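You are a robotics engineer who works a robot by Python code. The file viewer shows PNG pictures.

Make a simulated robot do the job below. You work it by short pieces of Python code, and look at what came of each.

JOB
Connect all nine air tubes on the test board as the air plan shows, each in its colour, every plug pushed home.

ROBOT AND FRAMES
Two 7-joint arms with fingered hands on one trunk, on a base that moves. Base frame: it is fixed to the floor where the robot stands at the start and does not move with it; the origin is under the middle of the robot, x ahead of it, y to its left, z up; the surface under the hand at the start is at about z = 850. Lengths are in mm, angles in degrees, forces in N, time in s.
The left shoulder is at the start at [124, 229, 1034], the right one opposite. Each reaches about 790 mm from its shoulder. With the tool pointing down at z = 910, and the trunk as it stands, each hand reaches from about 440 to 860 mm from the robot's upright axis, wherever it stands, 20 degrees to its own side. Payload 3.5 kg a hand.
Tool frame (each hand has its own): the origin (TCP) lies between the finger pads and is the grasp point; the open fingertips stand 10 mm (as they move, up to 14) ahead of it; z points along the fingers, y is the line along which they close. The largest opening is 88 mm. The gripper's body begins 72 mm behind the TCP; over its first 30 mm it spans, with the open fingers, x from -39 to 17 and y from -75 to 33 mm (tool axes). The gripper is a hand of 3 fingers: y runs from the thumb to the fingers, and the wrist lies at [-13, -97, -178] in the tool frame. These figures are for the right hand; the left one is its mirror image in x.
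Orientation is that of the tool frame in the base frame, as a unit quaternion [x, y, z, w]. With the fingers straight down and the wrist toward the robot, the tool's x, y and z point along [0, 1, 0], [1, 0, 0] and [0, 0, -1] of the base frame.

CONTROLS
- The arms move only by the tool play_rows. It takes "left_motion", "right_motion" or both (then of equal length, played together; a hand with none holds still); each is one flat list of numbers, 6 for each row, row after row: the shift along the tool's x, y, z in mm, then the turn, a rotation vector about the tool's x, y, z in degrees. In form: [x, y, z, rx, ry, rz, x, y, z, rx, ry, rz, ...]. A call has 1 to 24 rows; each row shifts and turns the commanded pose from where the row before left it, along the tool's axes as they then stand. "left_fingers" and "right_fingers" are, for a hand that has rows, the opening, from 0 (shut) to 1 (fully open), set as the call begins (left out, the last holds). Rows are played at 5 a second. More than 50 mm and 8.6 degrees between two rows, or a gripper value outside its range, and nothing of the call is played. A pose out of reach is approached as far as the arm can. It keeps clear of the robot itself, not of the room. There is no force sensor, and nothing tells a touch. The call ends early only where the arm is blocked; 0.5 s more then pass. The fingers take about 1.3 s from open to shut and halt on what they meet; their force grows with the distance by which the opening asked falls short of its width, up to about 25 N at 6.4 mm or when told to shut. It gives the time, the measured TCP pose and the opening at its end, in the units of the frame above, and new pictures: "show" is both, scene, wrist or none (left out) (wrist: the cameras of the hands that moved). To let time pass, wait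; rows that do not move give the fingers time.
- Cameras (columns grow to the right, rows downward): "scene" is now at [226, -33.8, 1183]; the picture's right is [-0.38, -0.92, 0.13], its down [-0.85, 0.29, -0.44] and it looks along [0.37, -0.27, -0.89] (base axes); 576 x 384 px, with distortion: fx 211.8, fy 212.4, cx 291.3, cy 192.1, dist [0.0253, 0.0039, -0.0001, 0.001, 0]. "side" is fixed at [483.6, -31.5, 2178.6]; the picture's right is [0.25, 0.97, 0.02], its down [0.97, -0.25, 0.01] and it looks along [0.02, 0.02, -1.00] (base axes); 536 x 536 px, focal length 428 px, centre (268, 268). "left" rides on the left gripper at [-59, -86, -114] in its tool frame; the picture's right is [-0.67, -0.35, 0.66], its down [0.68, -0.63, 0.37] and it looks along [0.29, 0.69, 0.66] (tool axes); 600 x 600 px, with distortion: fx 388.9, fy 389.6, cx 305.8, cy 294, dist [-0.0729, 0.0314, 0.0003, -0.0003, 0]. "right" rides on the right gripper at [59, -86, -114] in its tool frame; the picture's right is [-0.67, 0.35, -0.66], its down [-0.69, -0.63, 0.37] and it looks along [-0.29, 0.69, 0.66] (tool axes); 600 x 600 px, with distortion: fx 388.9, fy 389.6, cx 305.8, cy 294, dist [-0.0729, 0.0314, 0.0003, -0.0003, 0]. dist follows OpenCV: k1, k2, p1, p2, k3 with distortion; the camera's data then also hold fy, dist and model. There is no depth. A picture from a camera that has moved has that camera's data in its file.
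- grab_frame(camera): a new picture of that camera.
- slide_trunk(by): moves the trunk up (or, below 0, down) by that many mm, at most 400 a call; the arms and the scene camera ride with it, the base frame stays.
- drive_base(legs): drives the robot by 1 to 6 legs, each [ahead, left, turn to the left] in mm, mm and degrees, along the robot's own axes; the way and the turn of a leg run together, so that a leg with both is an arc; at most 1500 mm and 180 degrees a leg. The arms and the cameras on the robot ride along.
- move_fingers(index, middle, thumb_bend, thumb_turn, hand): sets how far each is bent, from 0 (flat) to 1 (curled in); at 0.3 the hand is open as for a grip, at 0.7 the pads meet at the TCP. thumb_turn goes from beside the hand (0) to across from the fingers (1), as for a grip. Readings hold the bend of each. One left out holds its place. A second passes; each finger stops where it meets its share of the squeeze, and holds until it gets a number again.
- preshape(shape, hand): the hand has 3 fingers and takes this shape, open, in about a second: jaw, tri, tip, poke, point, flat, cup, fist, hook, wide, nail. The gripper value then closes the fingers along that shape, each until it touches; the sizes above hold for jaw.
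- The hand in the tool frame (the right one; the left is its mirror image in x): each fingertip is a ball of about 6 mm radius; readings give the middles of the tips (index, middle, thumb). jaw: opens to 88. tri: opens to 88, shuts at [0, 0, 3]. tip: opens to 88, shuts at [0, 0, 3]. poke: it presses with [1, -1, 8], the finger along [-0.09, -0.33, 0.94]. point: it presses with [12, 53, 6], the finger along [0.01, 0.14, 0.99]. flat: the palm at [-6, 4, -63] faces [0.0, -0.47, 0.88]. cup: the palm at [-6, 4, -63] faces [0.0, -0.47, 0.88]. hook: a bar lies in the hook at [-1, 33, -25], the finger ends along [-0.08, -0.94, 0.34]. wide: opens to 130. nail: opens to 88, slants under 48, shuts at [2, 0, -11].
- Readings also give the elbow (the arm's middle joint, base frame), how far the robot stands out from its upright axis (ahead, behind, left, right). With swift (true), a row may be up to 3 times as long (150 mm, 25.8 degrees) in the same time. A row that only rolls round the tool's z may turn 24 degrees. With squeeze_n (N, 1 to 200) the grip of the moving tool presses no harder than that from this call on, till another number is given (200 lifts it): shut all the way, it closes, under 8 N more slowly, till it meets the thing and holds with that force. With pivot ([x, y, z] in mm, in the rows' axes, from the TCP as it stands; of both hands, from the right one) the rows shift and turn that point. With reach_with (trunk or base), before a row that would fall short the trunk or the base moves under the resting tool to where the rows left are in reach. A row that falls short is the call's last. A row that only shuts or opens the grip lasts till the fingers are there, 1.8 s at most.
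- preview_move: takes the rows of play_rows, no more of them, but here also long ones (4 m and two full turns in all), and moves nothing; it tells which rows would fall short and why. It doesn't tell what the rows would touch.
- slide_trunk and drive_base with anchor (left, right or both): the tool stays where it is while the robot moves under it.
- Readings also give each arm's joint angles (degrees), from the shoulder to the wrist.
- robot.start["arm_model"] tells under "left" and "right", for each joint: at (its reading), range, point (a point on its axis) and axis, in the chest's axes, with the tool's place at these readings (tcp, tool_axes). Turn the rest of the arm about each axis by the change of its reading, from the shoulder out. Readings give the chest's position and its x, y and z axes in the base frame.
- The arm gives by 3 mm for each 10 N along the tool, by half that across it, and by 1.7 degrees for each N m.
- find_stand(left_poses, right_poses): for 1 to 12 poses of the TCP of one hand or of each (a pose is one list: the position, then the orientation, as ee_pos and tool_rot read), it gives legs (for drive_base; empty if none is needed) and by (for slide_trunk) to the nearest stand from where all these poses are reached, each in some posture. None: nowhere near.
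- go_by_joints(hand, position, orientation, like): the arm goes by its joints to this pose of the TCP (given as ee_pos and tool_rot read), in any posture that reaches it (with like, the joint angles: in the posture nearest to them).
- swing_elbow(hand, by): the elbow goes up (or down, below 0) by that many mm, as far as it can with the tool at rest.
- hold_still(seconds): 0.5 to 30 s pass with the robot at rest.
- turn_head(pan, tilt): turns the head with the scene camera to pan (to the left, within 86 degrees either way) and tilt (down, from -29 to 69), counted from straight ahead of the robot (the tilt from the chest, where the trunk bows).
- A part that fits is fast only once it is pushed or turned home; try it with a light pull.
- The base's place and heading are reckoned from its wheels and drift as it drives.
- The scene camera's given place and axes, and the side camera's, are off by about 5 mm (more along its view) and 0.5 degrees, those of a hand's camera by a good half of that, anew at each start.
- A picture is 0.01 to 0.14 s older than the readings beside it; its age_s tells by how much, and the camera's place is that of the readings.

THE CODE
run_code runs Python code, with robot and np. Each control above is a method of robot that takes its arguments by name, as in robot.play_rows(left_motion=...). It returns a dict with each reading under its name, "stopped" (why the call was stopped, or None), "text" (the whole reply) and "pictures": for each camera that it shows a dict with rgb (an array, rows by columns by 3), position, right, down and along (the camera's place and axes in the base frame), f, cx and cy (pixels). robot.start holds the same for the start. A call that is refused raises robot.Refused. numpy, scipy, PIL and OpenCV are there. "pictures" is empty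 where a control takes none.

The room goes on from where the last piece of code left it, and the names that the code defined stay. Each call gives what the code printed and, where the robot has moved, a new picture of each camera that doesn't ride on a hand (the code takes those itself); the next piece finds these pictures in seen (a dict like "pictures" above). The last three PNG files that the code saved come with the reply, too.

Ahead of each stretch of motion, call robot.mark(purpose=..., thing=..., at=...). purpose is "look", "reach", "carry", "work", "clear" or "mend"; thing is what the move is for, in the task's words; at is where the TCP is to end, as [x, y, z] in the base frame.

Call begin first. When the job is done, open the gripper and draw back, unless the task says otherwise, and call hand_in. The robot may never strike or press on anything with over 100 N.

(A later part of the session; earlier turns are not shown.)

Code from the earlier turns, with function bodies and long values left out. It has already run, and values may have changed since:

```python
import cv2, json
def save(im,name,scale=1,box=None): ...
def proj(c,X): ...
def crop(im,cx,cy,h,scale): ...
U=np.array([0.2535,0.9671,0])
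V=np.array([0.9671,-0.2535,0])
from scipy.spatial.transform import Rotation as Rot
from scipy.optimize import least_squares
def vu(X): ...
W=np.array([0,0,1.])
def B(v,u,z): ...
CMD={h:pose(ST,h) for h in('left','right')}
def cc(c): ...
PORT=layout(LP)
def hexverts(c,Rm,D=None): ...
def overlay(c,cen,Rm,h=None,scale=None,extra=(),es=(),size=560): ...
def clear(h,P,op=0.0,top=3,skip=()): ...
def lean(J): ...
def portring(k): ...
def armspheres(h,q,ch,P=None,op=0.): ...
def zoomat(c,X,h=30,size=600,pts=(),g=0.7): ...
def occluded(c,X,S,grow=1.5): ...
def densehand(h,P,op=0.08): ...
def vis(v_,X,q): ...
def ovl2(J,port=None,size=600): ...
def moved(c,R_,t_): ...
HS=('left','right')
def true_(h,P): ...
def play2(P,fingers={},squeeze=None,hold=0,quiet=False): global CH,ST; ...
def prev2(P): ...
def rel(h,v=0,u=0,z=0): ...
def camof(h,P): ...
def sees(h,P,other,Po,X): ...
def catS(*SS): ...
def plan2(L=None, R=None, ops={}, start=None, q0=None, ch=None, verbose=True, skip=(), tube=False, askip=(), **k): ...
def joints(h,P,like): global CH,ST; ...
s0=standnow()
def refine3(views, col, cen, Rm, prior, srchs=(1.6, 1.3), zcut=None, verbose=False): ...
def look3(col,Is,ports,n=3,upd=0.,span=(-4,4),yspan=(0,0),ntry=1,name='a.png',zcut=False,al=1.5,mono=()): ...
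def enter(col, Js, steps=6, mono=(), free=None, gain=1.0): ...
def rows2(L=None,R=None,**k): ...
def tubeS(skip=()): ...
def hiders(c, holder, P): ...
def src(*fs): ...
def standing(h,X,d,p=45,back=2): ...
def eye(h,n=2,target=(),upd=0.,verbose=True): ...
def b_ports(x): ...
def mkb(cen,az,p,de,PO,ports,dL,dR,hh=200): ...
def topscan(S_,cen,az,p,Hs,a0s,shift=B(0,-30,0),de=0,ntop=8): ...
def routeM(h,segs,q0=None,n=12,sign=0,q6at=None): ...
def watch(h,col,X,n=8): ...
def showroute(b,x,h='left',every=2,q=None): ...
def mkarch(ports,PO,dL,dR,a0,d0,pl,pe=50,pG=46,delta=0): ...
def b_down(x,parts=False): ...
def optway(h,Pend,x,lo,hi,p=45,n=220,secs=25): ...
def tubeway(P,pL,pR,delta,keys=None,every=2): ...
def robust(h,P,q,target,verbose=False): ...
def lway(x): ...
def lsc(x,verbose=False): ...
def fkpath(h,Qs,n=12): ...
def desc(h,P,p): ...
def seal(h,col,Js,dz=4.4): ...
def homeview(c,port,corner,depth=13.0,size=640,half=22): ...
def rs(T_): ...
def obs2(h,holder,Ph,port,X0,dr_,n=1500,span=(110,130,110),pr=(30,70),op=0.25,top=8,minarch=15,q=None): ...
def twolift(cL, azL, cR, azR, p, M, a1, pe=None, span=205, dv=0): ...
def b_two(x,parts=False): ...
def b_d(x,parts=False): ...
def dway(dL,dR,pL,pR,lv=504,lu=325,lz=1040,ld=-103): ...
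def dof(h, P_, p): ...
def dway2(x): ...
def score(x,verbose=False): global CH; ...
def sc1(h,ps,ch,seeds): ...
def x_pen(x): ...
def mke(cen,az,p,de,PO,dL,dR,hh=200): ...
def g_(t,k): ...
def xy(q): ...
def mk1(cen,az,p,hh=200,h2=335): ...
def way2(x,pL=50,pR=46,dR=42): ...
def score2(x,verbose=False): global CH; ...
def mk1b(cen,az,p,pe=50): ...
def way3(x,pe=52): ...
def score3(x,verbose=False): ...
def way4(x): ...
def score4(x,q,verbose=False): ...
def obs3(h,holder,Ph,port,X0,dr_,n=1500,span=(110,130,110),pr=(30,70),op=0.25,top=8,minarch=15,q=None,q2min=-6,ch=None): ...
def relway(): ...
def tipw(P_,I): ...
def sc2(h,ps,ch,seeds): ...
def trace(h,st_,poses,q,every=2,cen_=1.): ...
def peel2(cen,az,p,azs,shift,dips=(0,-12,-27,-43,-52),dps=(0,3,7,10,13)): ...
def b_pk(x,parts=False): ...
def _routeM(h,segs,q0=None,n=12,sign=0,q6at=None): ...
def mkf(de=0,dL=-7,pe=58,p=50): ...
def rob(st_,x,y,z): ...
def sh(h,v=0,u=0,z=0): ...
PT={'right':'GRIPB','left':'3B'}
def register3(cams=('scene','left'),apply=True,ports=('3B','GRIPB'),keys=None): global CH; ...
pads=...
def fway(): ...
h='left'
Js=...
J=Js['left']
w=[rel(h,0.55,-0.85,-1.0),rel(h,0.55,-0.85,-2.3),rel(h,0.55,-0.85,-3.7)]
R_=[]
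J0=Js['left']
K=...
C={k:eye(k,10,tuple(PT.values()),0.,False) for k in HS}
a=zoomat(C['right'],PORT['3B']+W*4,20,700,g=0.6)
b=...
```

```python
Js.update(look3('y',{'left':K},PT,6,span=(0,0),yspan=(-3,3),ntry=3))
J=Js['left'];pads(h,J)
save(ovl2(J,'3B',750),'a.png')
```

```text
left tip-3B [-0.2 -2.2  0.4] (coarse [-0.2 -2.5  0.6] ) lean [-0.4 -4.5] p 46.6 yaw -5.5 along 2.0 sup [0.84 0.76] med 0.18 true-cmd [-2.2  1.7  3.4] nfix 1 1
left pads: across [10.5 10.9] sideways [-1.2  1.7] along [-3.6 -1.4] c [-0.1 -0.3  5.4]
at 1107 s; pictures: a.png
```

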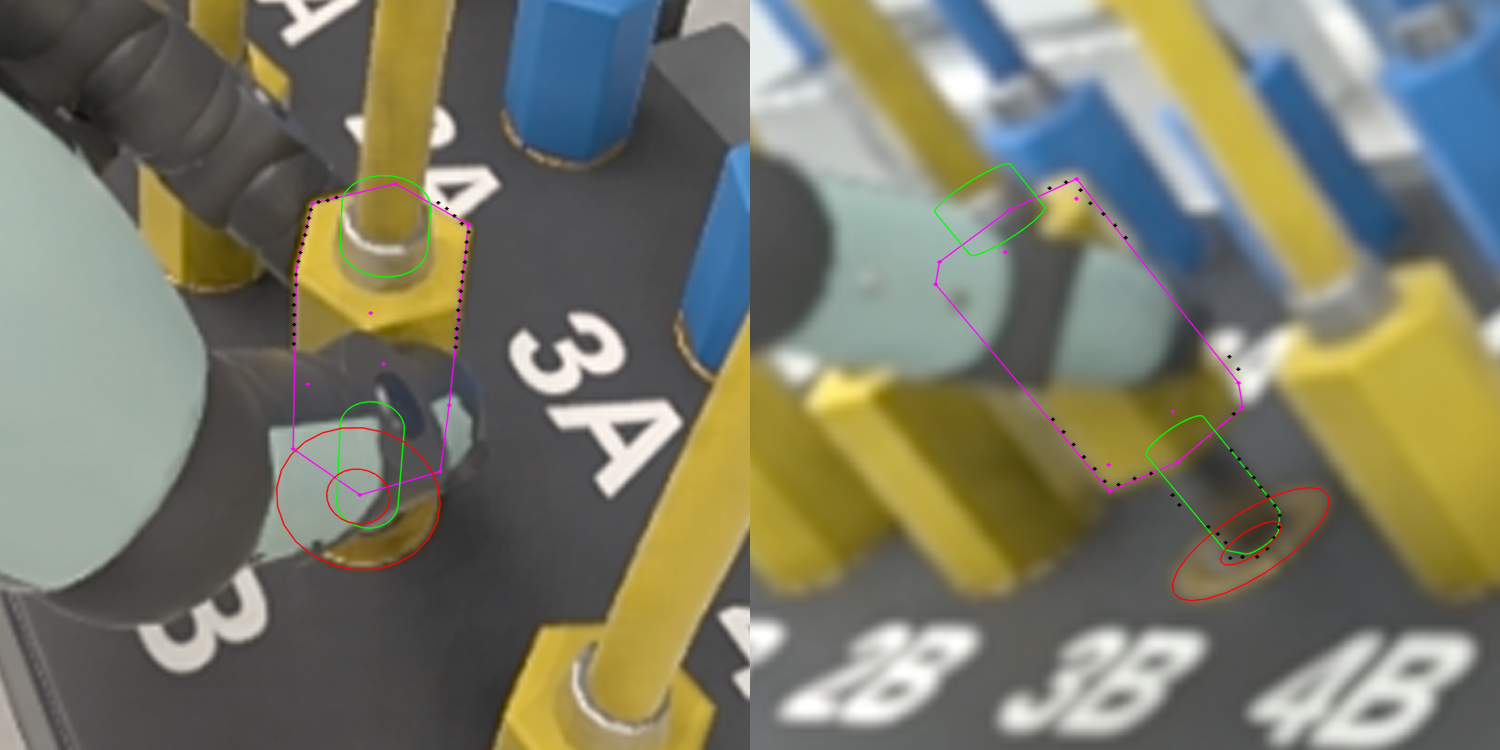

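```python
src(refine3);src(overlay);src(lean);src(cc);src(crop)
cL=eye('left',12,tuple(PT.values()),0.,False);cR=eye('right',12,tuple(PT.values()),0.,False)
a=zoomat(cL,J['cw']-J['Rw'][:,2]*12.5,32,900,g=1.0)
save(a,'a.png');save(cL['rgb'],'b.png')
```

```text
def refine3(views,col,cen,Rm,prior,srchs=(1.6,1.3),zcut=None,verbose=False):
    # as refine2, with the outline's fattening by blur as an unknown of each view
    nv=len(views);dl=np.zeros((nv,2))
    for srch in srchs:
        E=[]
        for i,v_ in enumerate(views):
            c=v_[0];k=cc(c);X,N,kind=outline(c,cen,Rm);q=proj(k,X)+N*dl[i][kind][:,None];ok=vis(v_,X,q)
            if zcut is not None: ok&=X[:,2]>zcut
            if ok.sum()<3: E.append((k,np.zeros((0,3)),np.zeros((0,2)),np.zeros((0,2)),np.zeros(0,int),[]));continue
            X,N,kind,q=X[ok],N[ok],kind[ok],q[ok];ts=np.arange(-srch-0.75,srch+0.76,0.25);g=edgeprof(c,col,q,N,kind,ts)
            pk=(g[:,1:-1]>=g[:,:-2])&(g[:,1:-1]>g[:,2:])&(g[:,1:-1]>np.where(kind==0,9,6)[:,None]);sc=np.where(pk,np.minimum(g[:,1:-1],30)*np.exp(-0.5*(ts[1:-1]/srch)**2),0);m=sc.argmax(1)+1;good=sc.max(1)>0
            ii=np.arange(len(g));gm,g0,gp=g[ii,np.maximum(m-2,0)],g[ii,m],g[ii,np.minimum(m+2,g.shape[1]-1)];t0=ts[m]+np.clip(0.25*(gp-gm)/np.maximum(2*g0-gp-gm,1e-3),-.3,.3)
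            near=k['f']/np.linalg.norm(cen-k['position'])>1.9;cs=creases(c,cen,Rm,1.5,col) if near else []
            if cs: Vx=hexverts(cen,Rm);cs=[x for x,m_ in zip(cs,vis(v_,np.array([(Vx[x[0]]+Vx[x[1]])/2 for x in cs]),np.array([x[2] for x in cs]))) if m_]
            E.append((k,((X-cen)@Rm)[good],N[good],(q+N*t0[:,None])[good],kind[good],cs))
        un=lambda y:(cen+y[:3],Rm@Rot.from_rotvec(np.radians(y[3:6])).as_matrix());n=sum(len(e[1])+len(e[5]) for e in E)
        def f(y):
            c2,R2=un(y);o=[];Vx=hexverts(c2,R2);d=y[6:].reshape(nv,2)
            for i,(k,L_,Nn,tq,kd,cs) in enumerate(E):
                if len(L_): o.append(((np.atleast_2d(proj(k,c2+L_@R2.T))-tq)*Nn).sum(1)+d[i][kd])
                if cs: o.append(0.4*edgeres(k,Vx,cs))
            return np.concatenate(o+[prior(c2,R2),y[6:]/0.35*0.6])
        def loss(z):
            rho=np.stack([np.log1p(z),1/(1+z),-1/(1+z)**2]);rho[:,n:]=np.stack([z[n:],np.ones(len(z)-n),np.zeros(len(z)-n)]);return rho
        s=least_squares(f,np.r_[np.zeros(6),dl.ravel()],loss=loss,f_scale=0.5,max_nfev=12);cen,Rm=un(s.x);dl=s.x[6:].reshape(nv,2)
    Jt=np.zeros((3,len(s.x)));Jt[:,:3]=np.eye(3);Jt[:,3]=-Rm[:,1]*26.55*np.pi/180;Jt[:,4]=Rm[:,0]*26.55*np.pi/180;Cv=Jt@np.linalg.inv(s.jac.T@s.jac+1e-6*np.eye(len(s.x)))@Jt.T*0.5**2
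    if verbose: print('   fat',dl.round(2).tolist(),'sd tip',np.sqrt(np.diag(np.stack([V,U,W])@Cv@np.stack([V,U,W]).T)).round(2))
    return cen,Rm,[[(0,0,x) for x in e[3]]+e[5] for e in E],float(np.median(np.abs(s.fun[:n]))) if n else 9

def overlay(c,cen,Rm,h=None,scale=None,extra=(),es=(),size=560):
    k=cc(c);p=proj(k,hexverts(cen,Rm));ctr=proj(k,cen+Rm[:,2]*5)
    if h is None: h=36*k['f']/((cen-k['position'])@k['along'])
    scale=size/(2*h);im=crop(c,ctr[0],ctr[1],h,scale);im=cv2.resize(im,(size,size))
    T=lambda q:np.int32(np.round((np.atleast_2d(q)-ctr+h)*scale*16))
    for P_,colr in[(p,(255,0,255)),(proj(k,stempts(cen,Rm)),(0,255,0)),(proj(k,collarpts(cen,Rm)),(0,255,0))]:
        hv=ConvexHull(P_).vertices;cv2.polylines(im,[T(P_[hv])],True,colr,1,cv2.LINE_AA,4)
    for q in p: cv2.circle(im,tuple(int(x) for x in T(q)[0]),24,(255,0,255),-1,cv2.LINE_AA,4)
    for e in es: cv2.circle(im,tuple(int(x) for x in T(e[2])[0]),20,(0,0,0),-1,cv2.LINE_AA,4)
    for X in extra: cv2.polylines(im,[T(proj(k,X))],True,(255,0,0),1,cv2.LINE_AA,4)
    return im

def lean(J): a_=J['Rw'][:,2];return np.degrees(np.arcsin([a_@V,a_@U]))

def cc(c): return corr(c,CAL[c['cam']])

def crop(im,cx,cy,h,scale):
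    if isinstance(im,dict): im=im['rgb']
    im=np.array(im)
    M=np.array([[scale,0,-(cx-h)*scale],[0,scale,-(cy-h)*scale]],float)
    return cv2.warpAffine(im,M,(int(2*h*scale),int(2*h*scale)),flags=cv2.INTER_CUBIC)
at 1107 s; pictures: a.png, b.png
```

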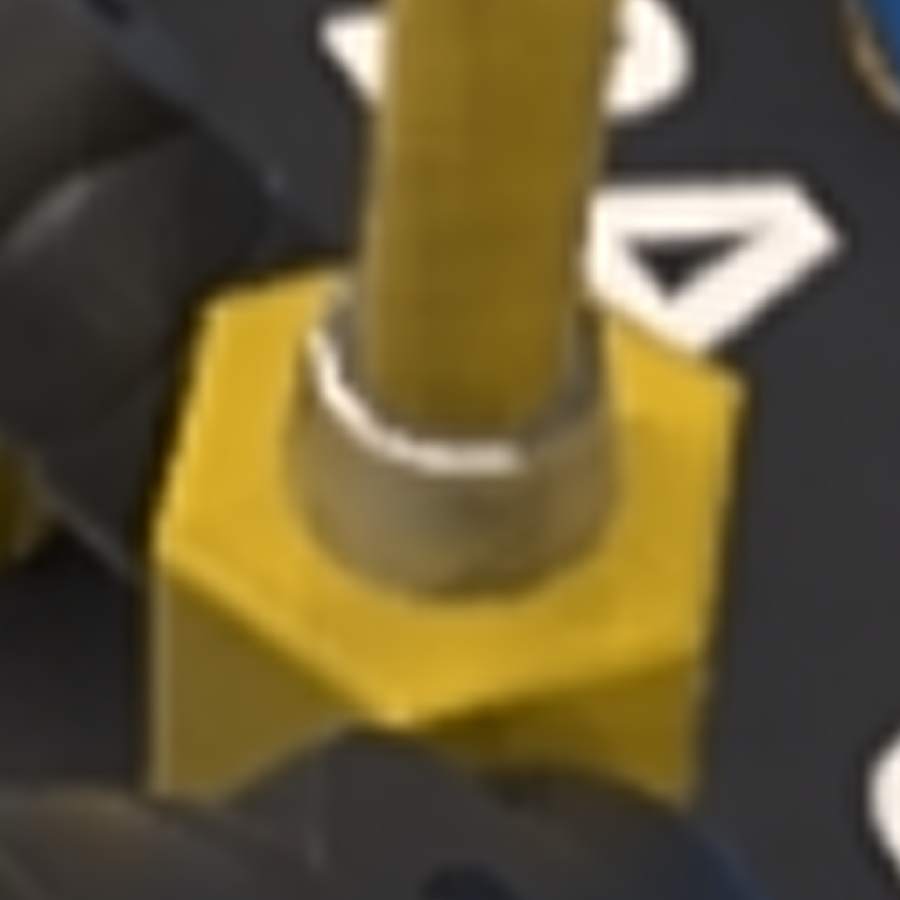

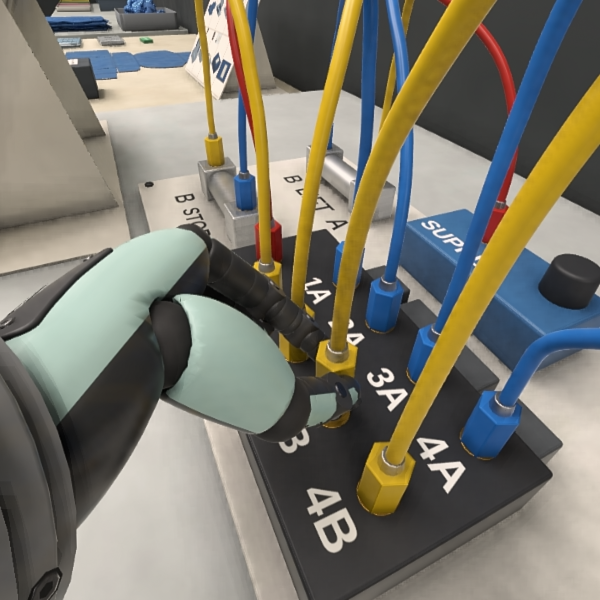

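```python
from scipy.ndimage import map_coordinates,gaussian_filter
Vx=hexverts(np.zeros(3),np.eye(3));print(Vx.round(2))
def topfit(c,cen,Rm,it=4,chan=(1,1,-2)):
    k=cc(c);im=np.asarray(c['rgb'],float);Y=im@np.array(chan,float)/2
    V0=hexverts(np.zeros(3),np.eye(3));V0=V0[V0[:,2]<0];V0=V0[np.argsort(np.arctan2(V0[:,1],V0[:,0]))];zt=V0[0,2];top=cen+Rm[:,2]*zt;V0=V0*[1,1,0];t0=top.copy();ray=(top-k['position'])/np.linalg.norm(top-k['position'])
    for j in range(it):
        L=[];Q=[];N=[];ctr=proj(k,top);tube=np.atleast_2d(proj(k,top-Rm[:,2][None]*np.linspace(0,25,26)[:,None]));s=k['f']/np.linalg.norm(top-k['position'])
        for i in range(6):
            for t in np.linspace(0.15,0.85,12):
                x=V0[i]*(1-t)+V0[(i+1)%6]*t;q=proj(k,top+Rm@x);d=proj(k,top+Rm@V0[(i+1)%6])-proj(k,top+Rm@V0[i]);n=np.array([d[1],-d[0]]);n/=np.linalg.norm(n);n*=np.sign(n@(q-ctr))
                if np.linalg.norm(tube-q,axis=1).min()<5.4*s: continue
                sr=2.5 if j==0 else 1.5;ts=np.arange(-sr-1,sr+1.01,0.1);P=q+n*ts[:,None];y=map_coordinates(Y,[P[:,1],P[:,0]],order=3);g=y[:-10]-y[10:];tt=ts[5:-5];m=np.argmax(np.where(abs(tt)<=sr,g,-1e9))
                if g[m]<8: continue
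                wv=np.clip(g-0.5*g[m],0,None)*(abs(tt-tt[m])<1.5);L.append(x);Q.append(q+n*(wv@tt/wv.sum()));N.append(n)
        L,Q,N=map(np.array,(L,Q,N))
        def f(y):
            R2=Rm@Rot.from_rotvec(np.radians(y[3:6])).as_matrix();return np.r_[((proj(k,top+y[:3]+L@R2.T)-Q)*N).sum(1)+y[6],(top+y[:3]-t0)@ray/0.3]
        s_=least_squares(f,np.zeros(7),loss='soft_l1',f_scale=0.2);top=top+s_.x[:3];Rm=Rm@Rot.from_rotvec(np.radians(s_.x[3:6])).as_matrix()
    a=Rm[:,2];return dict(top=top,Rw=Rm,cw=top-a*zt,lean=np.degrees(np.arcsin([a@V,a@U])),fat=s_.x[6],rms=np.std(s_.fun),Q=Q,n=len(Q))
T=topfit(cL,J['cw'],J['Rw']);print('held',T['lean'].round(1),vu(T['top']-PORT['3B']),round(T['fat'],2),round(T['rms'],2),T['n'])
def showtop(c,T,size=600):
    k=cc(c);q=proj(k,T['top']);im=zoomat(c,T['top'],32,size,g=1.0)
    for x in T['Q']: cv2.circle(im,tuple(np.int32((x-q+32)*size/64*16).tolist()),24,(255,0,0),-1,cv2.LINE_AA,4)
    return im
ims=[showtop(cL,T)]
for p_,ch in(('4B',(1,1,-2)),('4A',(-2,0,2)),('2A',(-2,0,2))):
    best=None
    for roll in(0,15,30,45):
        R0=Rot.from_euler('x',180,degrees=True).as_matrix()@Rot.from_euler('z',roll,degrees=True).as_matrix()
        try: T2=topfit(cL,PORT[p_]+W*13.0,R0,chan=ch)
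        except Exception as e: continue
        if best is None or T2['rms']/T2['n']<best['rms']/best['n']: best=T2
    print(p_,best['lean'].round(1),vu(best['top']-PORT[p_]),round(best['fat'],2),round(best['rms'],2),best['n']);ims.append(showtop(cL,best))
save(np.vstack([np.hstack(ims[:2]),np.hstack(ims[2:])]),'a.png')
```

```text
[[  8.5    0.    12.75]
 [  4.25   7.36  12.75]
 [ -4.25   7.36  12.75]
 [ -8.5    0.    12.75]
 [ -4.25  -7.36  12.75]
 [  4.25  -7.36  12.75]
 [  8.5    0.   -12.75]
 [  4.25   7.36 -12.75]
 [ -4.25   7.36 -12.75]
 [ -8.5    0.   -12.75]
 [ -4.25  -7.36 -12.75]
 [  4.25  -7.36 -12.75]]
held [3.6 2.8] [-0.2  0.3 39.1] 0.49 0.13 53
4B [1.  2.7] [ 0.2 -0.4 25.7] 0.64 0.06 55
4A [-1.9 -1.5] [-0.1  0.4 25.8] 0.97 0.17 57
2A [-3.7 -3.8] [-0.2  0.3 25.9] 0.87 0.12 45
at 1107 s; pictures: a.png
```

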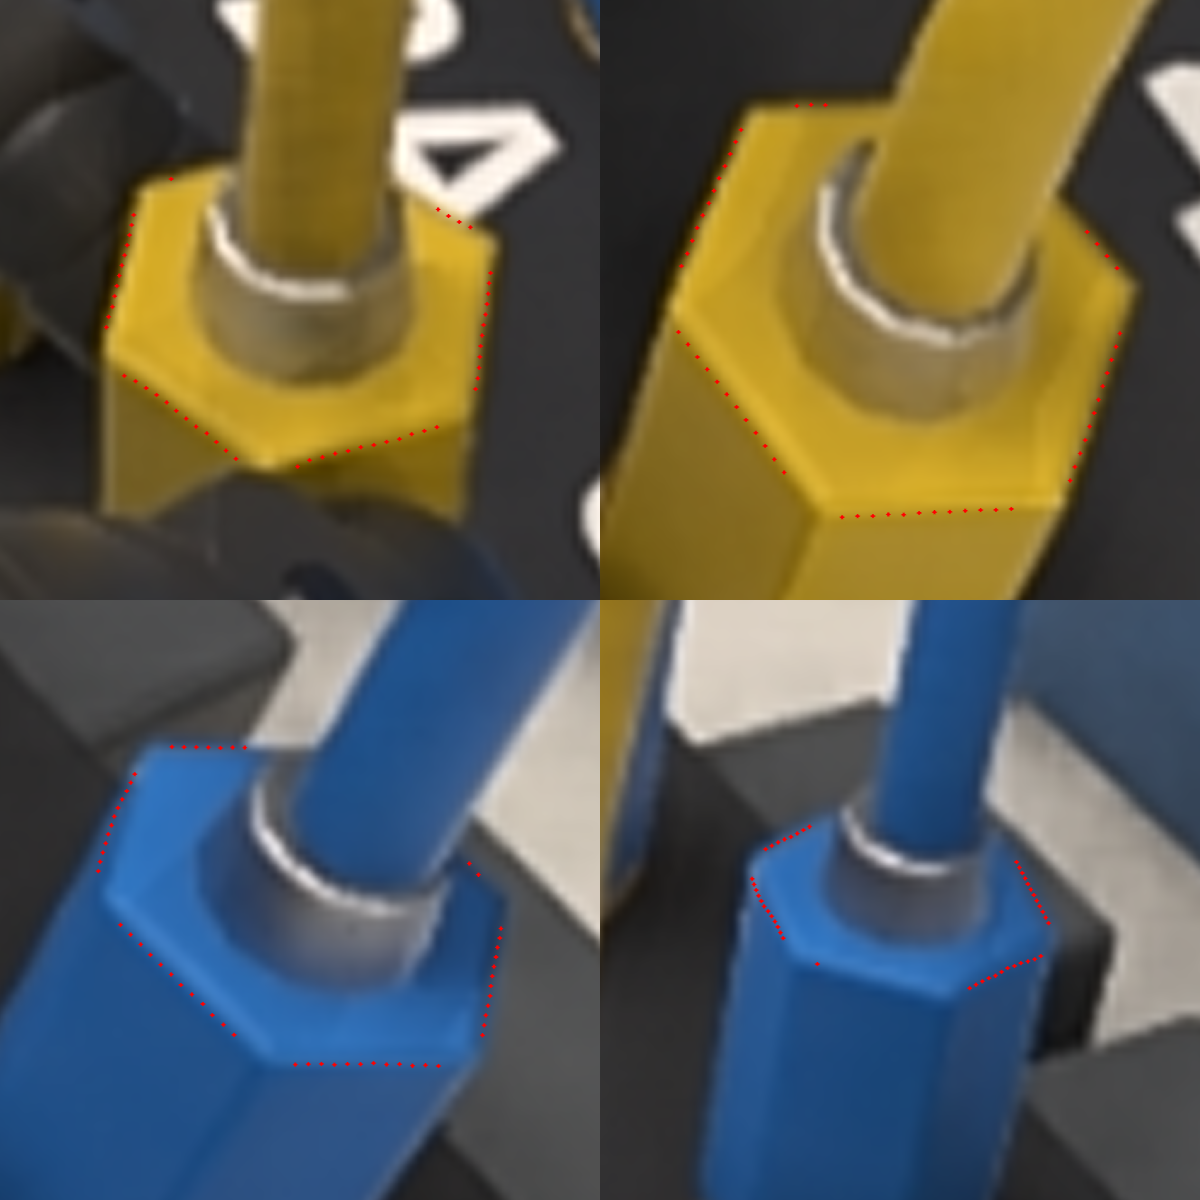

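```python
def collarmeas(c,top,Rm):
    # edges of the collar's foot (near half) and the bright line on its upper rim, as image points
    k=cc(c);im=np.asarray(c['rgb'],float);sat=np.abs(im[...,0]-im[...,2]);lum=im.min(2)
    a=-Rm[:,2];e1=k['position']-top;e1-=a*(e1@a);e1/=np.linalg.norm(e1);e2=np.cross(a,e1);F=[];H=[]
    for th in np.radians(np.arange(-80,81,8)):
        d=np.cos(th)*e1+np.sin(th)*e2;P=proj(k,top+d[None]*np.arange(3.6,6.6,0.04)[:,None]);y=map_coordinates(sat,[P[:,1],P[:,0]],order=3);g=y[10:]-y[:-10];m=g.argmax();wv=np.clip(g-0.5*g[m],0,None)*(abs(np.arange(len(g))-m)<16)
        if g[m]>8: F.append((wv@P[5:-5])/wv.sum())
        P=proj(k,top+a*5+d[None]*np.arange(2.2,6.2,0.04)[:,None]);y=map_coordinates(lum,[P[:,1],P[:,0]],order=3);m=y.argmax();wv=np.clip(y-(0.5*y[m]+0.5*np.median(y)),0,None)*(abs(np.arange(len(y))-m)<16)
        if y[m]>165 and abs(th)<1.0: H.append((wv@P)/wv.sum())
    return np.array(F),np.array(H)
def onplane(c,Q,X,a):
    k=cc(c);o=[]
    for q in Q:
        b=np.cross(a,[1,0,0.]);b/=np.linalg.norm(b);b2=np.cross(a,b);s=least_squares(lambda y:proj(k,X+b*y[0]+b2*y[1])-q,[0,0]);o.append(X+b*s.x[0]+b2*s.x[1])
    return np.array(o)
ims=[];Rup=Rot.from_euler('x',180,degrees=True).as_matrix();MEAS={}
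for nm,top,Rm in [('held',T['top'],Rup)]+[(p_,PORT[p_]+W*25.8,Rup) for p_ in('4B','4A','2A','3A')]:
    F,H=collarmeas(cL,top,Rm);k=cc(cL);q=proj(k,top);im=zoomat(cL,top,32,400,g=1.0)
    for x in list(F)+list(H): cv2.circle(im,tuple(np.int32((x-q+32)*400/64*16).tolist()),20,(255,0,0),-1,cv2.LINE_AA,4)
    ims.append(im);PF=onplane(cL,F,top,W);s=least_squares(lambda y:np.linalg.norm(PF[:,:2]-y[:2],axis=1)-y[2],[top[0],top[1],4.7],loss='soft_l1',f_scale=0.05)
    ctr=np.r_[s.x[:2],top[2]];d=k['position']-ctr;el=np.degrees(np.arcsin(d[2]/np.linalg.norm(d)));e1=d*[1,1,0];e1/=np.linalg.norm(e1)
    if len(H)>=3:
        PH=onplane(cL,H,top,W);e2=np.cross(W,e1);x=(PH-ctr)@e2;y=(PH-ctr)@e1;sh_=np.sqrt(np.clip(4.0**2-x**2,0,None))-y;mid=abs(x)<2.2;gap=np.median(sh_[mid]) if mid.any() else np.nan
    else: gap=np.nan
    print(nm,'el %.1f r %.2f'%(el,s.x[2]),'ctr',vu(ctr-top),'nH',len(H),'shift %.2f -> h %.2f'%(gap,gap*np.tan(np.radians(el))));MEAS[nm]=(el,gap)
save(np.hstack(ims),'a.png')
```

```text
held el 48.8 r 4.55 ctr [ 0.  -0.1  0. ] nH 7 shift 4.55 -> h 5.19
4B el 61.2 r 4.66 ctr [ 0.4 -0.4  0. ] nH 9 shift 2.94 -> h 5.36
4A el 47.8 r 4.58 ctr [0.3 0.3 0. ] nH 12 shift 4.74 -> h 5.23
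2A el 37.9 r 4.50 ctr [0.2 0.4 0. ] nH 6 shift 7.08 -> h 5.51
3A el 43.1 r 4.56 ctr [ 0.6 -0.   0. ] nH 6 shift 6.60 -> h 6.18
at 1107 s; pictures: a.png
```

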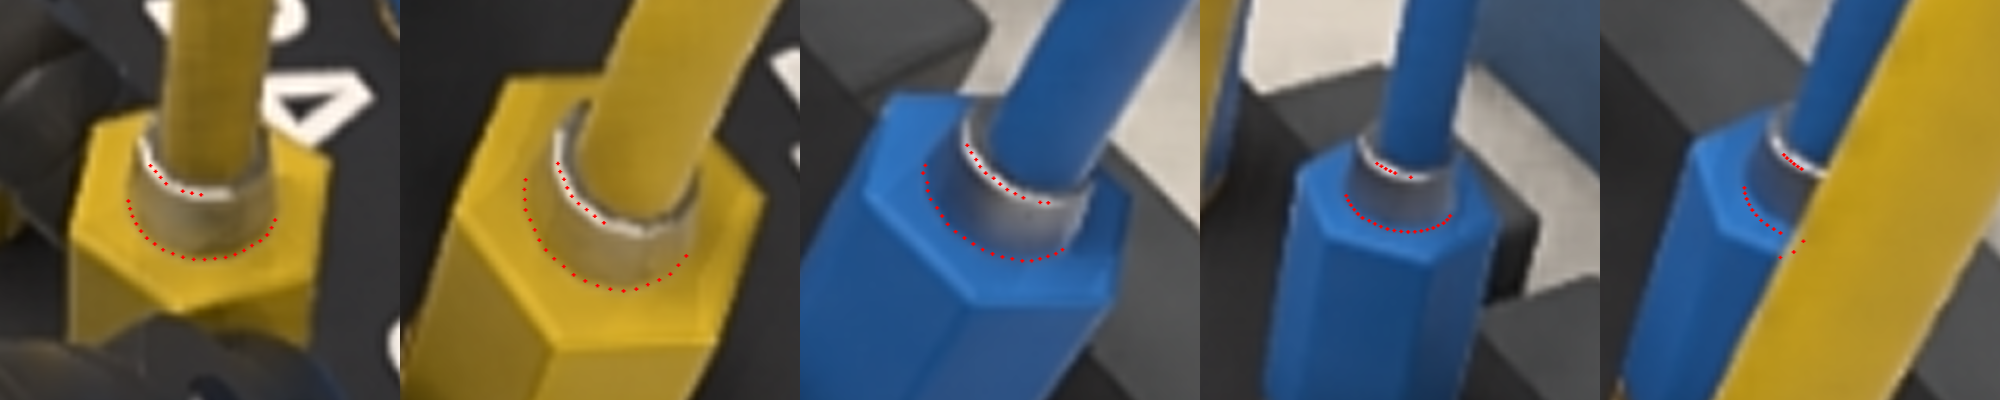

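```python
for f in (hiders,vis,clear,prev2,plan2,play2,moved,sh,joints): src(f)
save(cR['rgb'],'a.png');print(proj(cc(cR),PORT['3B']))
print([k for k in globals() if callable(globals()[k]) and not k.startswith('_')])
```

```text
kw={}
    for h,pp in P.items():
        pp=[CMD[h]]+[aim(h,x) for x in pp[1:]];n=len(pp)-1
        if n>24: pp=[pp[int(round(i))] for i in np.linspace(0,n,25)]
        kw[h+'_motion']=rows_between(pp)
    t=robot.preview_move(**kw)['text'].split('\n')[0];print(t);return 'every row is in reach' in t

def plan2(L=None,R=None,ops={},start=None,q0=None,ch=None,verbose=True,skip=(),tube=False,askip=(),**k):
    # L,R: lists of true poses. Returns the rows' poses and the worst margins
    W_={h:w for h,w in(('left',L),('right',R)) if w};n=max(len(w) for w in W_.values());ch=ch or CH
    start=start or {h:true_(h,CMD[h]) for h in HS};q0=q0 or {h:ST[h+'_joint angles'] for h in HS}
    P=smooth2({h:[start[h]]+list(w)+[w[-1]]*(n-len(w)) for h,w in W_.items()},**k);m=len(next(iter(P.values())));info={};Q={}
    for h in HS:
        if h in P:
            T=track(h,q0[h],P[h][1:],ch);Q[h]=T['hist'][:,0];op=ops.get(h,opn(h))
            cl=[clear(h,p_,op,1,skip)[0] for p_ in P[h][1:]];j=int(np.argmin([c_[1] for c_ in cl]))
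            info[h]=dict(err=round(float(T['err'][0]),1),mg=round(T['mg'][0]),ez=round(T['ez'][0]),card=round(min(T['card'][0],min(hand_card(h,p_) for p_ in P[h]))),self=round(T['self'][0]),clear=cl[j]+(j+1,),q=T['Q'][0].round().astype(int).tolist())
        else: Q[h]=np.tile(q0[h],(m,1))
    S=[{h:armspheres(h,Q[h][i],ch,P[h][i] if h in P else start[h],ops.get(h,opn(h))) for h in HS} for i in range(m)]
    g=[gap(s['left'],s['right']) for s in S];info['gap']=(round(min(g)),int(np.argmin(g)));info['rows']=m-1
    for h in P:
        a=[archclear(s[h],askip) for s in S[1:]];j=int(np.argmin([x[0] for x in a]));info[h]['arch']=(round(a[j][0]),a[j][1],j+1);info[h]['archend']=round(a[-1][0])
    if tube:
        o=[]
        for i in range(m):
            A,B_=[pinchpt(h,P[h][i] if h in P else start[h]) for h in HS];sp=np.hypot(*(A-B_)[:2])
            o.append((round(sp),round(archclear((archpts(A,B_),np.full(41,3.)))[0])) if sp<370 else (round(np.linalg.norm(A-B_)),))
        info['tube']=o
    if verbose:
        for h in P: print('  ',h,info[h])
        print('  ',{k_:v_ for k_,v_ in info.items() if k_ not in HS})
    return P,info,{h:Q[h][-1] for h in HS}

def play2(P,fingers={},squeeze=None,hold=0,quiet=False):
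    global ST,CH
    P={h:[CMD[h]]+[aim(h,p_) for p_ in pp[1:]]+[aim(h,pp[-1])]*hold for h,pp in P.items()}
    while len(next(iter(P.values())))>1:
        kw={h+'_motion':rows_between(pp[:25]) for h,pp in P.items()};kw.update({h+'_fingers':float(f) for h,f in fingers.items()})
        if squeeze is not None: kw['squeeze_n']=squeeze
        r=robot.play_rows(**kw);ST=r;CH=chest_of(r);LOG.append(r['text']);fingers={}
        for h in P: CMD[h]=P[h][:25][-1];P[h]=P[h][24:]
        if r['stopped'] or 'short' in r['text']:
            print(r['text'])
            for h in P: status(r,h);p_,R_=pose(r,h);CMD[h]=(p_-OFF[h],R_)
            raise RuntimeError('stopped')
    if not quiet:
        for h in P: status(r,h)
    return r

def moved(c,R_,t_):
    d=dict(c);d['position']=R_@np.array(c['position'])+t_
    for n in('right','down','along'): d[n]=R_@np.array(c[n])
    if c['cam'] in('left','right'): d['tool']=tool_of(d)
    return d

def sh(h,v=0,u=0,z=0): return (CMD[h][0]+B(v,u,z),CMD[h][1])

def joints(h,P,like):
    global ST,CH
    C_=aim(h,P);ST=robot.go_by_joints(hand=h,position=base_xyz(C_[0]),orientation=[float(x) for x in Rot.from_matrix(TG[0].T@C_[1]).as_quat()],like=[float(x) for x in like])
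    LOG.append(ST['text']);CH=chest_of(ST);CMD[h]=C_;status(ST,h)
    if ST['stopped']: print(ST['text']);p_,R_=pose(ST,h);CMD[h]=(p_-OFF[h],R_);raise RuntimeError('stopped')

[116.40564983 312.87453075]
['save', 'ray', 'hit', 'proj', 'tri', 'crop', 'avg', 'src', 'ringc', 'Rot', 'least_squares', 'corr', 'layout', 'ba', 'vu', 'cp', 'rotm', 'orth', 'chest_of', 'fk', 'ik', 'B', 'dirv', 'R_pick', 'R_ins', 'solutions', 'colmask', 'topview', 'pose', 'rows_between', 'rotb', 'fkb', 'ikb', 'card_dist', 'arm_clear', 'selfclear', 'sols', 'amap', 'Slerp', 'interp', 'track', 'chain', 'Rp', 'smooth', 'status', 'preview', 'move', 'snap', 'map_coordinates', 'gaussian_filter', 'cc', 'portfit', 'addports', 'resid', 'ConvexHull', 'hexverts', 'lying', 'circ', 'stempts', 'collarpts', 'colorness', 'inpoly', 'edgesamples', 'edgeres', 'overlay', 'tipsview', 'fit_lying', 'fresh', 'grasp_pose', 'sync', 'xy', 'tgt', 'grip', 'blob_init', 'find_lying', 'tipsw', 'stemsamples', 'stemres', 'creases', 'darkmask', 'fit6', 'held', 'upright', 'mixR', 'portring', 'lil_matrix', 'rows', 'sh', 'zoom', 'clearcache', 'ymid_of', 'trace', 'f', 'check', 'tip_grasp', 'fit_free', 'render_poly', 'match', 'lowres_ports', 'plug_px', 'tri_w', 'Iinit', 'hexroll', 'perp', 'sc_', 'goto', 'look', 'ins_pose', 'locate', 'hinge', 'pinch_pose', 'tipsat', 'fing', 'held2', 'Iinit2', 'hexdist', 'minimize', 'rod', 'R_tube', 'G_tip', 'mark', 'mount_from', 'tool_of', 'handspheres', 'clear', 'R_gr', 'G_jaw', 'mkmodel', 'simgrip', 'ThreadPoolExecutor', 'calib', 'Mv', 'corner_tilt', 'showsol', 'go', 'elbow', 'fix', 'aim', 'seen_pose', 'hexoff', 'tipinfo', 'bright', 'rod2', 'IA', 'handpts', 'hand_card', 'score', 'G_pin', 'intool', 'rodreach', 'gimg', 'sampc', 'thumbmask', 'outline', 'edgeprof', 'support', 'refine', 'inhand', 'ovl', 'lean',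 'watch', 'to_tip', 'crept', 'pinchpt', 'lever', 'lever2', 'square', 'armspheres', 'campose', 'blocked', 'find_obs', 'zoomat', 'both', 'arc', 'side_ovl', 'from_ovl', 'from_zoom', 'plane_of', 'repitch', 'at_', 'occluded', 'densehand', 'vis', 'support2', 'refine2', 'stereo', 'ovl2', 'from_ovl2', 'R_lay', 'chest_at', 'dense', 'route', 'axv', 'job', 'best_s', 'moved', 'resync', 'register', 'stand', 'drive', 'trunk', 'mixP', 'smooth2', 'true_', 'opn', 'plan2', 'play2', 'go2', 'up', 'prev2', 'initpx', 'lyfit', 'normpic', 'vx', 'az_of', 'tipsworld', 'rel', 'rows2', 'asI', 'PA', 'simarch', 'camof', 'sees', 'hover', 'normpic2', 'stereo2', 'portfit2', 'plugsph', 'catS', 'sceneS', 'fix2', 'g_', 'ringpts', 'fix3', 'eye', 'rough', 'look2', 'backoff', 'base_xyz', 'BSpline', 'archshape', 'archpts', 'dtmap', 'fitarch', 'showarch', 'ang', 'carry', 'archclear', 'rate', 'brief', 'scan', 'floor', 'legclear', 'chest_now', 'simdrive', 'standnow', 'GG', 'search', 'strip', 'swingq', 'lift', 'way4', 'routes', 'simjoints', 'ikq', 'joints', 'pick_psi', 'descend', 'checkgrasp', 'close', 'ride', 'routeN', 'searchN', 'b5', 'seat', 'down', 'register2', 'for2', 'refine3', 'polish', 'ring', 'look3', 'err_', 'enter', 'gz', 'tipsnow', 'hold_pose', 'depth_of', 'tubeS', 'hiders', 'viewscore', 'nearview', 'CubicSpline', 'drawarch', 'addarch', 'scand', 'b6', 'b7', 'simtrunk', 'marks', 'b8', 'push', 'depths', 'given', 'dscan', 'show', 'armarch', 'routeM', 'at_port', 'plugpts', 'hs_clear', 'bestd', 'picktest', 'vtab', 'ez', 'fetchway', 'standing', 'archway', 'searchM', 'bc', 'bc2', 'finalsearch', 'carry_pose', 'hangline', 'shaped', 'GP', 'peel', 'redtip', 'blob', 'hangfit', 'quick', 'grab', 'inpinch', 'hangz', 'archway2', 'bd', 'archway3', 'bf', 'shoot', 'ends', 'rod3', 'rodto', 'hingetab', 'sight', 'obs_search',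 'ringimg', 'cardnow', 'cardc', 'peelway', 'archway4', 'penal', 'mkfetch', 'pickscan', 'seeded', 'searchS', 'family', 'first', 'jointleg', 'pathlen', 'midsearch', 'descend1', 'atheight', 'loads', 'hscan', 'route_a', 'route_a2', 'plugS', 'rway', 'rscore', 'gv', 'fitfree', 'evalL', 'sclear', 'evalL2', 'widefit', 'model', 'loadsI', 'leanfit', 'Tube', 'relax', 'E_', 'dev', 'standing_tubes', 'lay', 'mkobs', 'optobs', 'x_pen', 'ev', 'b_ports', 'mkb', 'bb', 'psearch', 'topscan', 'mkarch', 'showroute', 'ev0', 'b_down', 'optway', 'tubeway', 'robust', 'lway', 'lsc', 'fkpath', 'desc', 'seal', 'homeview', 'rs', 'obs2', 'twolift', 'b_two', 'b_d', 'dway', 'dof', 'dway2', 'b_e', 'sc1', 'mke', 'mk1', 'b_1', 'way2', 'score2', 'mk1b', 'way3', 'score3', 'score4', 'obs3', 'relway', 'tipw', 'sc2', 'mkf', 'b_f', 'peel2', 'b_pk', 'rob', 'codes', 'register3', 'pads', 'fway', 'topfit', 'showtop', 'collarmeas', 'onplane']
at 1107 s; pictures: a.png
```

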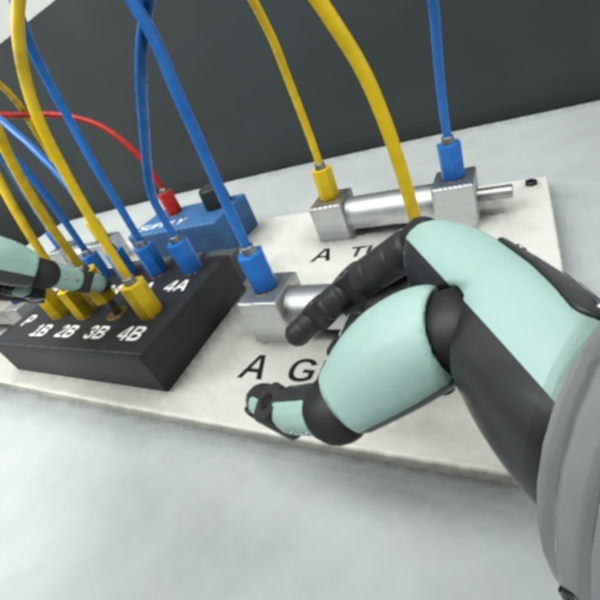

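```python
PL=true_('left',CMD['left']);PR=true_('right',CMD['right']);X3=PORT['3B'];SL=catS(densehand('left',PL),tubeS())
test=np.array([X3+B(dv,du,z) for dv,du in((0,0),(4,-3),(-4,3)) for z in(0,6,12)])
res=[]
for rot in(15,22,30,38):
  for dr in(0,40,80):
    for dz in(-15,0,20):
      for yaw in(0,-12):
        best=None
        for sg in(1,-1):
            Rz=Rot.from_rotvec(W*np.radians(rot*sg)).as_matrix();P=(X3+Rz@(PR[0]-X3),Rz@PR[1])
            if best is None or (P[0]@V)<(best[0]@V): best=P;s0=sg
        c=camof('right',best);d=(X3-c['position'])*[1,1,0];d/=np.linalg.norm(d)
        Ry=Rot.from_rotvec(W*np.radians(yaw*s0)).as_matrix();P=(c['position']+Ry@(best[0]-c['position'])+d*dr+W*dz,Ry@best[1])
        c=camof('right',P);oc=occluded(c,test,SL).sum()+occluded(c,test,densehand('right',P,0.27)).sum();s=sees('right',P,'left',PL,X3)
        if oc or not(25<s[0][0]<575): continue
        _,I_,_=plan2(None,[P],verbose=False)
        r=I_['right'];res.append((rot,dr,dz,yaw,P,s,I_))
        if r['err']<1 and I_['gap'][0]>5: print(rot,dr,dz,yaw,vu(P[0]).round(),s[0],s[-1],'mg',r['mg'],'self',r['self'],r['clear'],'gap',I_['gap'][0],'arch',r['arch'][0],r['q'])
```

```text
Traceback (most recent call last):
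  File "code677", line 16, in <module>
    _,I_,_=plan2(None,[P],verbose=False)
           ~~~~~^^^^^^^^^^^^^^^^^^^^^^^^
  File "code194", line 14, in plan2
    g=[gap(s['left'],s['right']) for s in S];info['gap']=(round(min(g)),int(np.argmin(g)));info['rows']=m-1
       ~~~^^^^^^^^^^^^^^^^^^^^^^
TypeError: 'numpy.float64' object is not callable
at 1107 s; pictures: none, as the robot has not moved
```

```python
import linecache,re,ast
hits=[]
for k_,v_ in list(linecache.cache.items()):
    if str(k_).startswith('code') and len(v_)>2:
        txt=''.join(v_[2])
        if 'def gap(' in txt and 'linecache' not in txt:
            for n_ in ast.parse(txt).body:
                if isinstance(n_,ast.FunctionDef) and n_.name=='gap': hits.append((k_,ast.get_source_segment(txt,n_)))
print(hits)
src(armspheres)
```

```text
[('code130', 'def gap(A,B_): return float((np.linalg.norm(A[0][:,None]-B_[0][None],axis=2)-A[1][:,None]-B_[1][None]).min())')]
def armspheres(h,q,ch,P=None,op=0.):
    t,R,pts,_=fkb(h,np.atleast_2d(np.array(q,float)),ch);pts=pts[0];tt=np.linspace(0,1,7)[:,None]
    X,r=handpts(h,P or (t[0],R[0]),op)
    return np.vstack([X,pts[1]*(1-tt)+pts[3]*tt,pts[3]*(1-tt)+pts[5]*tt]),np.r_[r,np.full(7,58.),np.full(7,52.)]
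at 1107 s; pictures: none, as the robot has not moved
```

```python
exec(hits[-1][1])
res=[]
for rot_ in(15,22,30,38):
  for dr_ in(0,40,80):
    for dz_ in(-15,0,20):
      for yaw_ in(0,-12):
        best=None
        for sg in(1,-1):
            Rz=Rot.from_rotvec(W*np.radians(rot_*sg)).as_matrix();P=(X3+Rz@(PR[0]-X3),Rz@PR[1])
            if best is None or (P[0]@V)<(best[0]@V): best=P;s0=sg
        c=camof('right',best);d=(X3-c['position'])*[1,1,0];d/=np.linalg.norm(d)
        Ry=Rot.from_rotvec(W*np.radians(yaw_*s0)).as_matrix();P=(c['position']+Ry@(best[0]-c['position'])+d*dr_+W*dz_,Ry@best[1])
        c=camof('right',P);oc=occluded(c,test,SL).sum()+occluded(c,test,densehand('right',P,0.27)).sum();s=sees('right',P,'left',PL,X3)
        if oc or not(25<s[0][0]<575): continue
        _,I_,_=plan2(None,[P],verbose=False)
        r=I_['right'];res.append((rot_,dr_,dz_,yaw_,P,s,I_))
        if r['err']<1 and I_['gap'][0]>0: print(len(res)-1,(rot_,dr_,dz_,yaw_),vu(P[0]).round(),s[0],s[-1],'mg',r['mg'],'self',r['self'],r['clear'],'gap',I_['gap'][0],'arch',r['arch'][0],r['q'])
```

```text
0 (15, 0, -15, 0) [342. -95. 897.] [101. 297.] dist 317 az 48 dip 19 mg 32 self -10 ('index/board', 36.1, 1) gap 73 arch 87 [6, 9, -39, 106, -25, -55, 139]
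1 (15, 0, -15, -12) [328. -75. 897.] [175. 253.] dist 317 az 48 dip 19 mg 35 self 23 ('index/board', 36.8, 1) gap 73 arch 88 [11, 16, -43, 105, -14, -48, 134]
2 (15, 0, 0, 0) [342. -95. 912.] [113. 312.] dist 322 az 48 dip 21 mg 33 self -7 ('index/board', 43.5, 1) gap 69 arch 86 [7, 10, -39, 109, -22, -58, 139]
3 (15, 0, 0, -12) [328. -75. 912.] [184. 269.] dist 322 az 48 dip 21 mg 35 self 27 ('index/board', 44.2, 1) gap 69 arch 86 [12, 17, -43, 108, -12, -51, 133]
4 (15, 0, 20, 0) [342. -95. 932.] [128. 331.] dist 330 az 48 dip 25 mg 32 self -4 ('index/board', 53.5, 1) gap 67 arch 85 [8, 10, -39, 112, -18, -62, 138]
5 (15, 0, 20, -12) [328. -75. 932.] [196. 288.] dist 330 az 48 dip 25 mg 33 self 30 ('index/board', 54.1, 1) gap 64 arch 85 [14, 17, -43, 111, -8, -55, 133]
6 (15, 40, -15, 0) [369. -66. 897.] [114. 313.] dist 280 az 48 dip 21 mg 30 self 6 ('index/board', 28.5, 2) gap 39 arch 69 [12, 7, -37, 98, -23, -54, 140]
7 (15, 40, -15, -12) [355. -45. 897.] [184. 269.] dist 280 az 48 dip 21 mg 35 self 41 ('index/board', 30.3, 2) gap 39 arch 70 [18, 14, -42, 98, -13, -46, 134]
8 (15, 40, 0, 0) [369. -66. 912.] [127. 330.] dist 286 az 48 dip 24 mg 30 self 9 ('index/board', 43.5, 1) gap 34 arch 67 [13, 7, -38, 101, -20, -57, 139]
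9 (15, 40, 0, -12) [355. -45. 912.] [195. 286.] dist 286 az 48 dip 24 mg 35 self 46 ('index/board', 43.5, 1) gap 34 arch 69 [19, 14, -42, 100, -10, -49, 134]
10 (15, 40, 20, 0) [369. -66. 932.] [143. 350.] dist 294 az 48 dip 28 mg 31 self 13 ('index/grip', 51.3, 1) gap 31 arch 66 [15, 8, -38, 104, -17, -61, 138]
11 (15, 40, 20, -12) [355. -45. 932.] [208. 308.] dist 294 az 48 dip 28 mg 35 self 50 ('index/board', 53.5, 1) gap 31 arch 68 [20, 15, -42, 103, -6, -53, 133]
12 (15, 80, -15, 0) [396. -36. 897.] [130. 333.] dist 243 az 48 dip 25 mg 24 self 4 ('index/grip', 27.9, 4) gap 10 arch 41 [17, 1, -32, 90, -24, -48, 135]
13 (15, 80, -15, -12) [382. -16. 897.] [197. 290.] dist 243 az 48 dip 25 mg 31 self 38 ('index/manifold', 14.6, 4) gap 10 arch 46 [22, 8, -37, 88, -12, -41, 128]
14 (15, 80, 0, 0) [396. -36. 912.] [144. 352.] dist 250 az 48 dip 28 mg 28 self 22 ('index/grip', 31.5, 2) gap 4 arch 39 [20, 5, -36, 92, -20, -55, 140]
15 (15, 80, 0, -12) [382. -16. 912.] [209. 309.] dist 250 az 48 dip 28 mg 32 self 42 ('index/manifold', 19.1, 4) gap 4 arch 46 [23, 9, -37, 91, -9, -45, 127]
18 (22, 0, -15, 0) [323. -82. 897.] [101. 297.] dist 317 az 41 dip 19 mg 20 self -44 ('index/board', 37.4, 2) gap 56 arch 78 [0, -3, -38, 103, -38, -56, 141]
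19 (22, 0, -15, -12) [312. -61. 897.] [175. 253.] dist 317 az 41 dip 19 mg 27 self -24 ('index/table', 38.8, 4) gap 56 arch 77 [5, 4, -40, 103, -26, -50, 132]
20 (22, 0, 0, 0) [323. -82. 912.] [113. 312.] dist 322 az 41 dip 21 mg 21 self -42 ('index/board', 43.5, 1) gap 52 arch 78 [1, -2, -38, 106, -35, -59, 139]
21 (22, 0, 0, -12) [312. -61. 912.] [184. 269.] dist 322 az 41 dip 21 mg 27 self -22 ('index/board', 43.5, 1) gap 52 arch 77 [6, 4, -40, 106, -23, -54, 131]
22 (22, 0, 20, 0) [323. -82. 932.] [128. 331.] dist 330 az 41 dip 25 mg 21 self -38 ('index/board', 46.9, 1) gap 50 arch 77 [2, -2, -39, 109, -31, -64, 138]
23 (22, 0, 20, -12) [312. -61. 932.] [196. 288.] dist 330 az 41 dip 25 mg 27 self -18 ('index/board', 46.9, 1) gap 50 arch 76 [7, 4, -40, 109, -19, -58, 131]
24 (22, 40, -15, 0) [353. -56. 897.] [114. 313.] dist 280 az 41 dip 21 mg 19 self -45 ('index/board', 31.2, 4) gap 26 arch 72 [8, -4, -35, 96, -36, -55, 141]
25 (22, 40, -15, -12) [342. -34. 897.] [184. 269.] dist 280 az 41 dip 21 mg 25 self -19 ('index/board', 34.7, 3) gap 26 arch 71 [12, 2, -37, 96, -24, -49, 133]
26 (22, 40, 0, 0) [353. -56. 912.] [127. 330.] dist 286 az 41 dip 24 mg 19 self -45 ('index/board', 43.5, 1) gap 21 arch 71 [8, -4, -35, 99, -33, -59, 140]
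27 (22, 40, 0, -12) [342. -34. 912.] [195. 286.] dist 286 az 41 dip 24 mg 25 self -15 ('index/board', 43.5, 1) gap 21 arch 70 [13, 2, -38, 99, -21, -52, 132]
28 (22, 40, 20, -12) [342. -34. 932.] [208. 308.] dist 294 az 41 dip 28 mg 26 self -10 ('middle/plugGRIPB', 45.4, 1) gap 17 arch 70 [14, 3, -38, 102, -17, -57, 131]
33 (30, 0, -15, 0) [303. -65. 897.] [101. 297.] dist 317 az 33 dip 19 mg 11 self -45 ('index/table', 38.8, 5) gap 33 arch 78 [-2, -12, -40, 97, -51, -62, 151]
34 (30, 0, -15, -12) [295. -42. 897.] [175. 253.] dist 317 az 33 dip 19 mg 17 self -45 ('index/table', 38.8, 4) gap 34 arch 78 [3, -6, -42, 98, -39, -56, 142]
35 (30, 0, 0, 0) [303. -65. 912.] [113. 312.] dist 322 az 33 dip 21 mg 12 self -45 ('index/board', 43.5, 1) gap 30 arch 77 [-1, -11, -41, 100, -48, -65, 149]
36 (30, 0, 0, -12) [295. -42. 912.] [184. 269.] dist 322 az 33 dip 21 mg 18 self -45 ('index/board', 43.5, 1) gap 30 arch 78 [4, -5, -42, 101, -36, -59, 140]
37 (30, 0, 20, 0) [303. -65. 932.] [128. 331.] dist 330 az 33 dip 25 mg 12 self -45 ('index/board', 46.0, 1) gap 28 arch 77 [0, -11, -42, 103, -45, -69, 147]
38 (30, 0, 20, -12) [295. -42. 932.] [196. 288.] dist 330 az 33 dip 25 mg 17 self -45 ('index/board', 46.0, 1) gap 28 arch 76 [4, -6, -42, 104, -33, -62, 137]
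39 (30, 40, -15, 0) [336. -43. 897.] [114. 313.] dist 280 az 33 dip 21 mg 10 self -45 ('index/board', 35.6, 3) gap 5 arch 73 [6, -13, -36, 91, -48, -62, 151]
40 (30, 40, -15, -12) [328. -20. 897.] [184. 269.] dist 280 az 33 dip 21 mg 16 self -43 ('index/board', 36.8, 2) gap 5 arch 72 [10, -7, -38, 92, -37, -55, 142]
45 (38, 0, -15, 0) [285. -45. 897.] [101. 297.] dist 317 az 25 dip 19 mg 4 self -45 ('index/table', 38.8, 6) gap 5 arch 77 [0, -19, -42, 88, -58, -73, 164]
46 (38, 0, -15, -12) [281. -21. 897.] [175. 253.] dist 317 az 25 dip 19 mg 8 self -45 ('index/table', 38.8, 5) gap 5 arch 77 [2, -15, -43, 90, -51, -63, 153]
at 1107 s; pictures: none, as the robot has not moved
```

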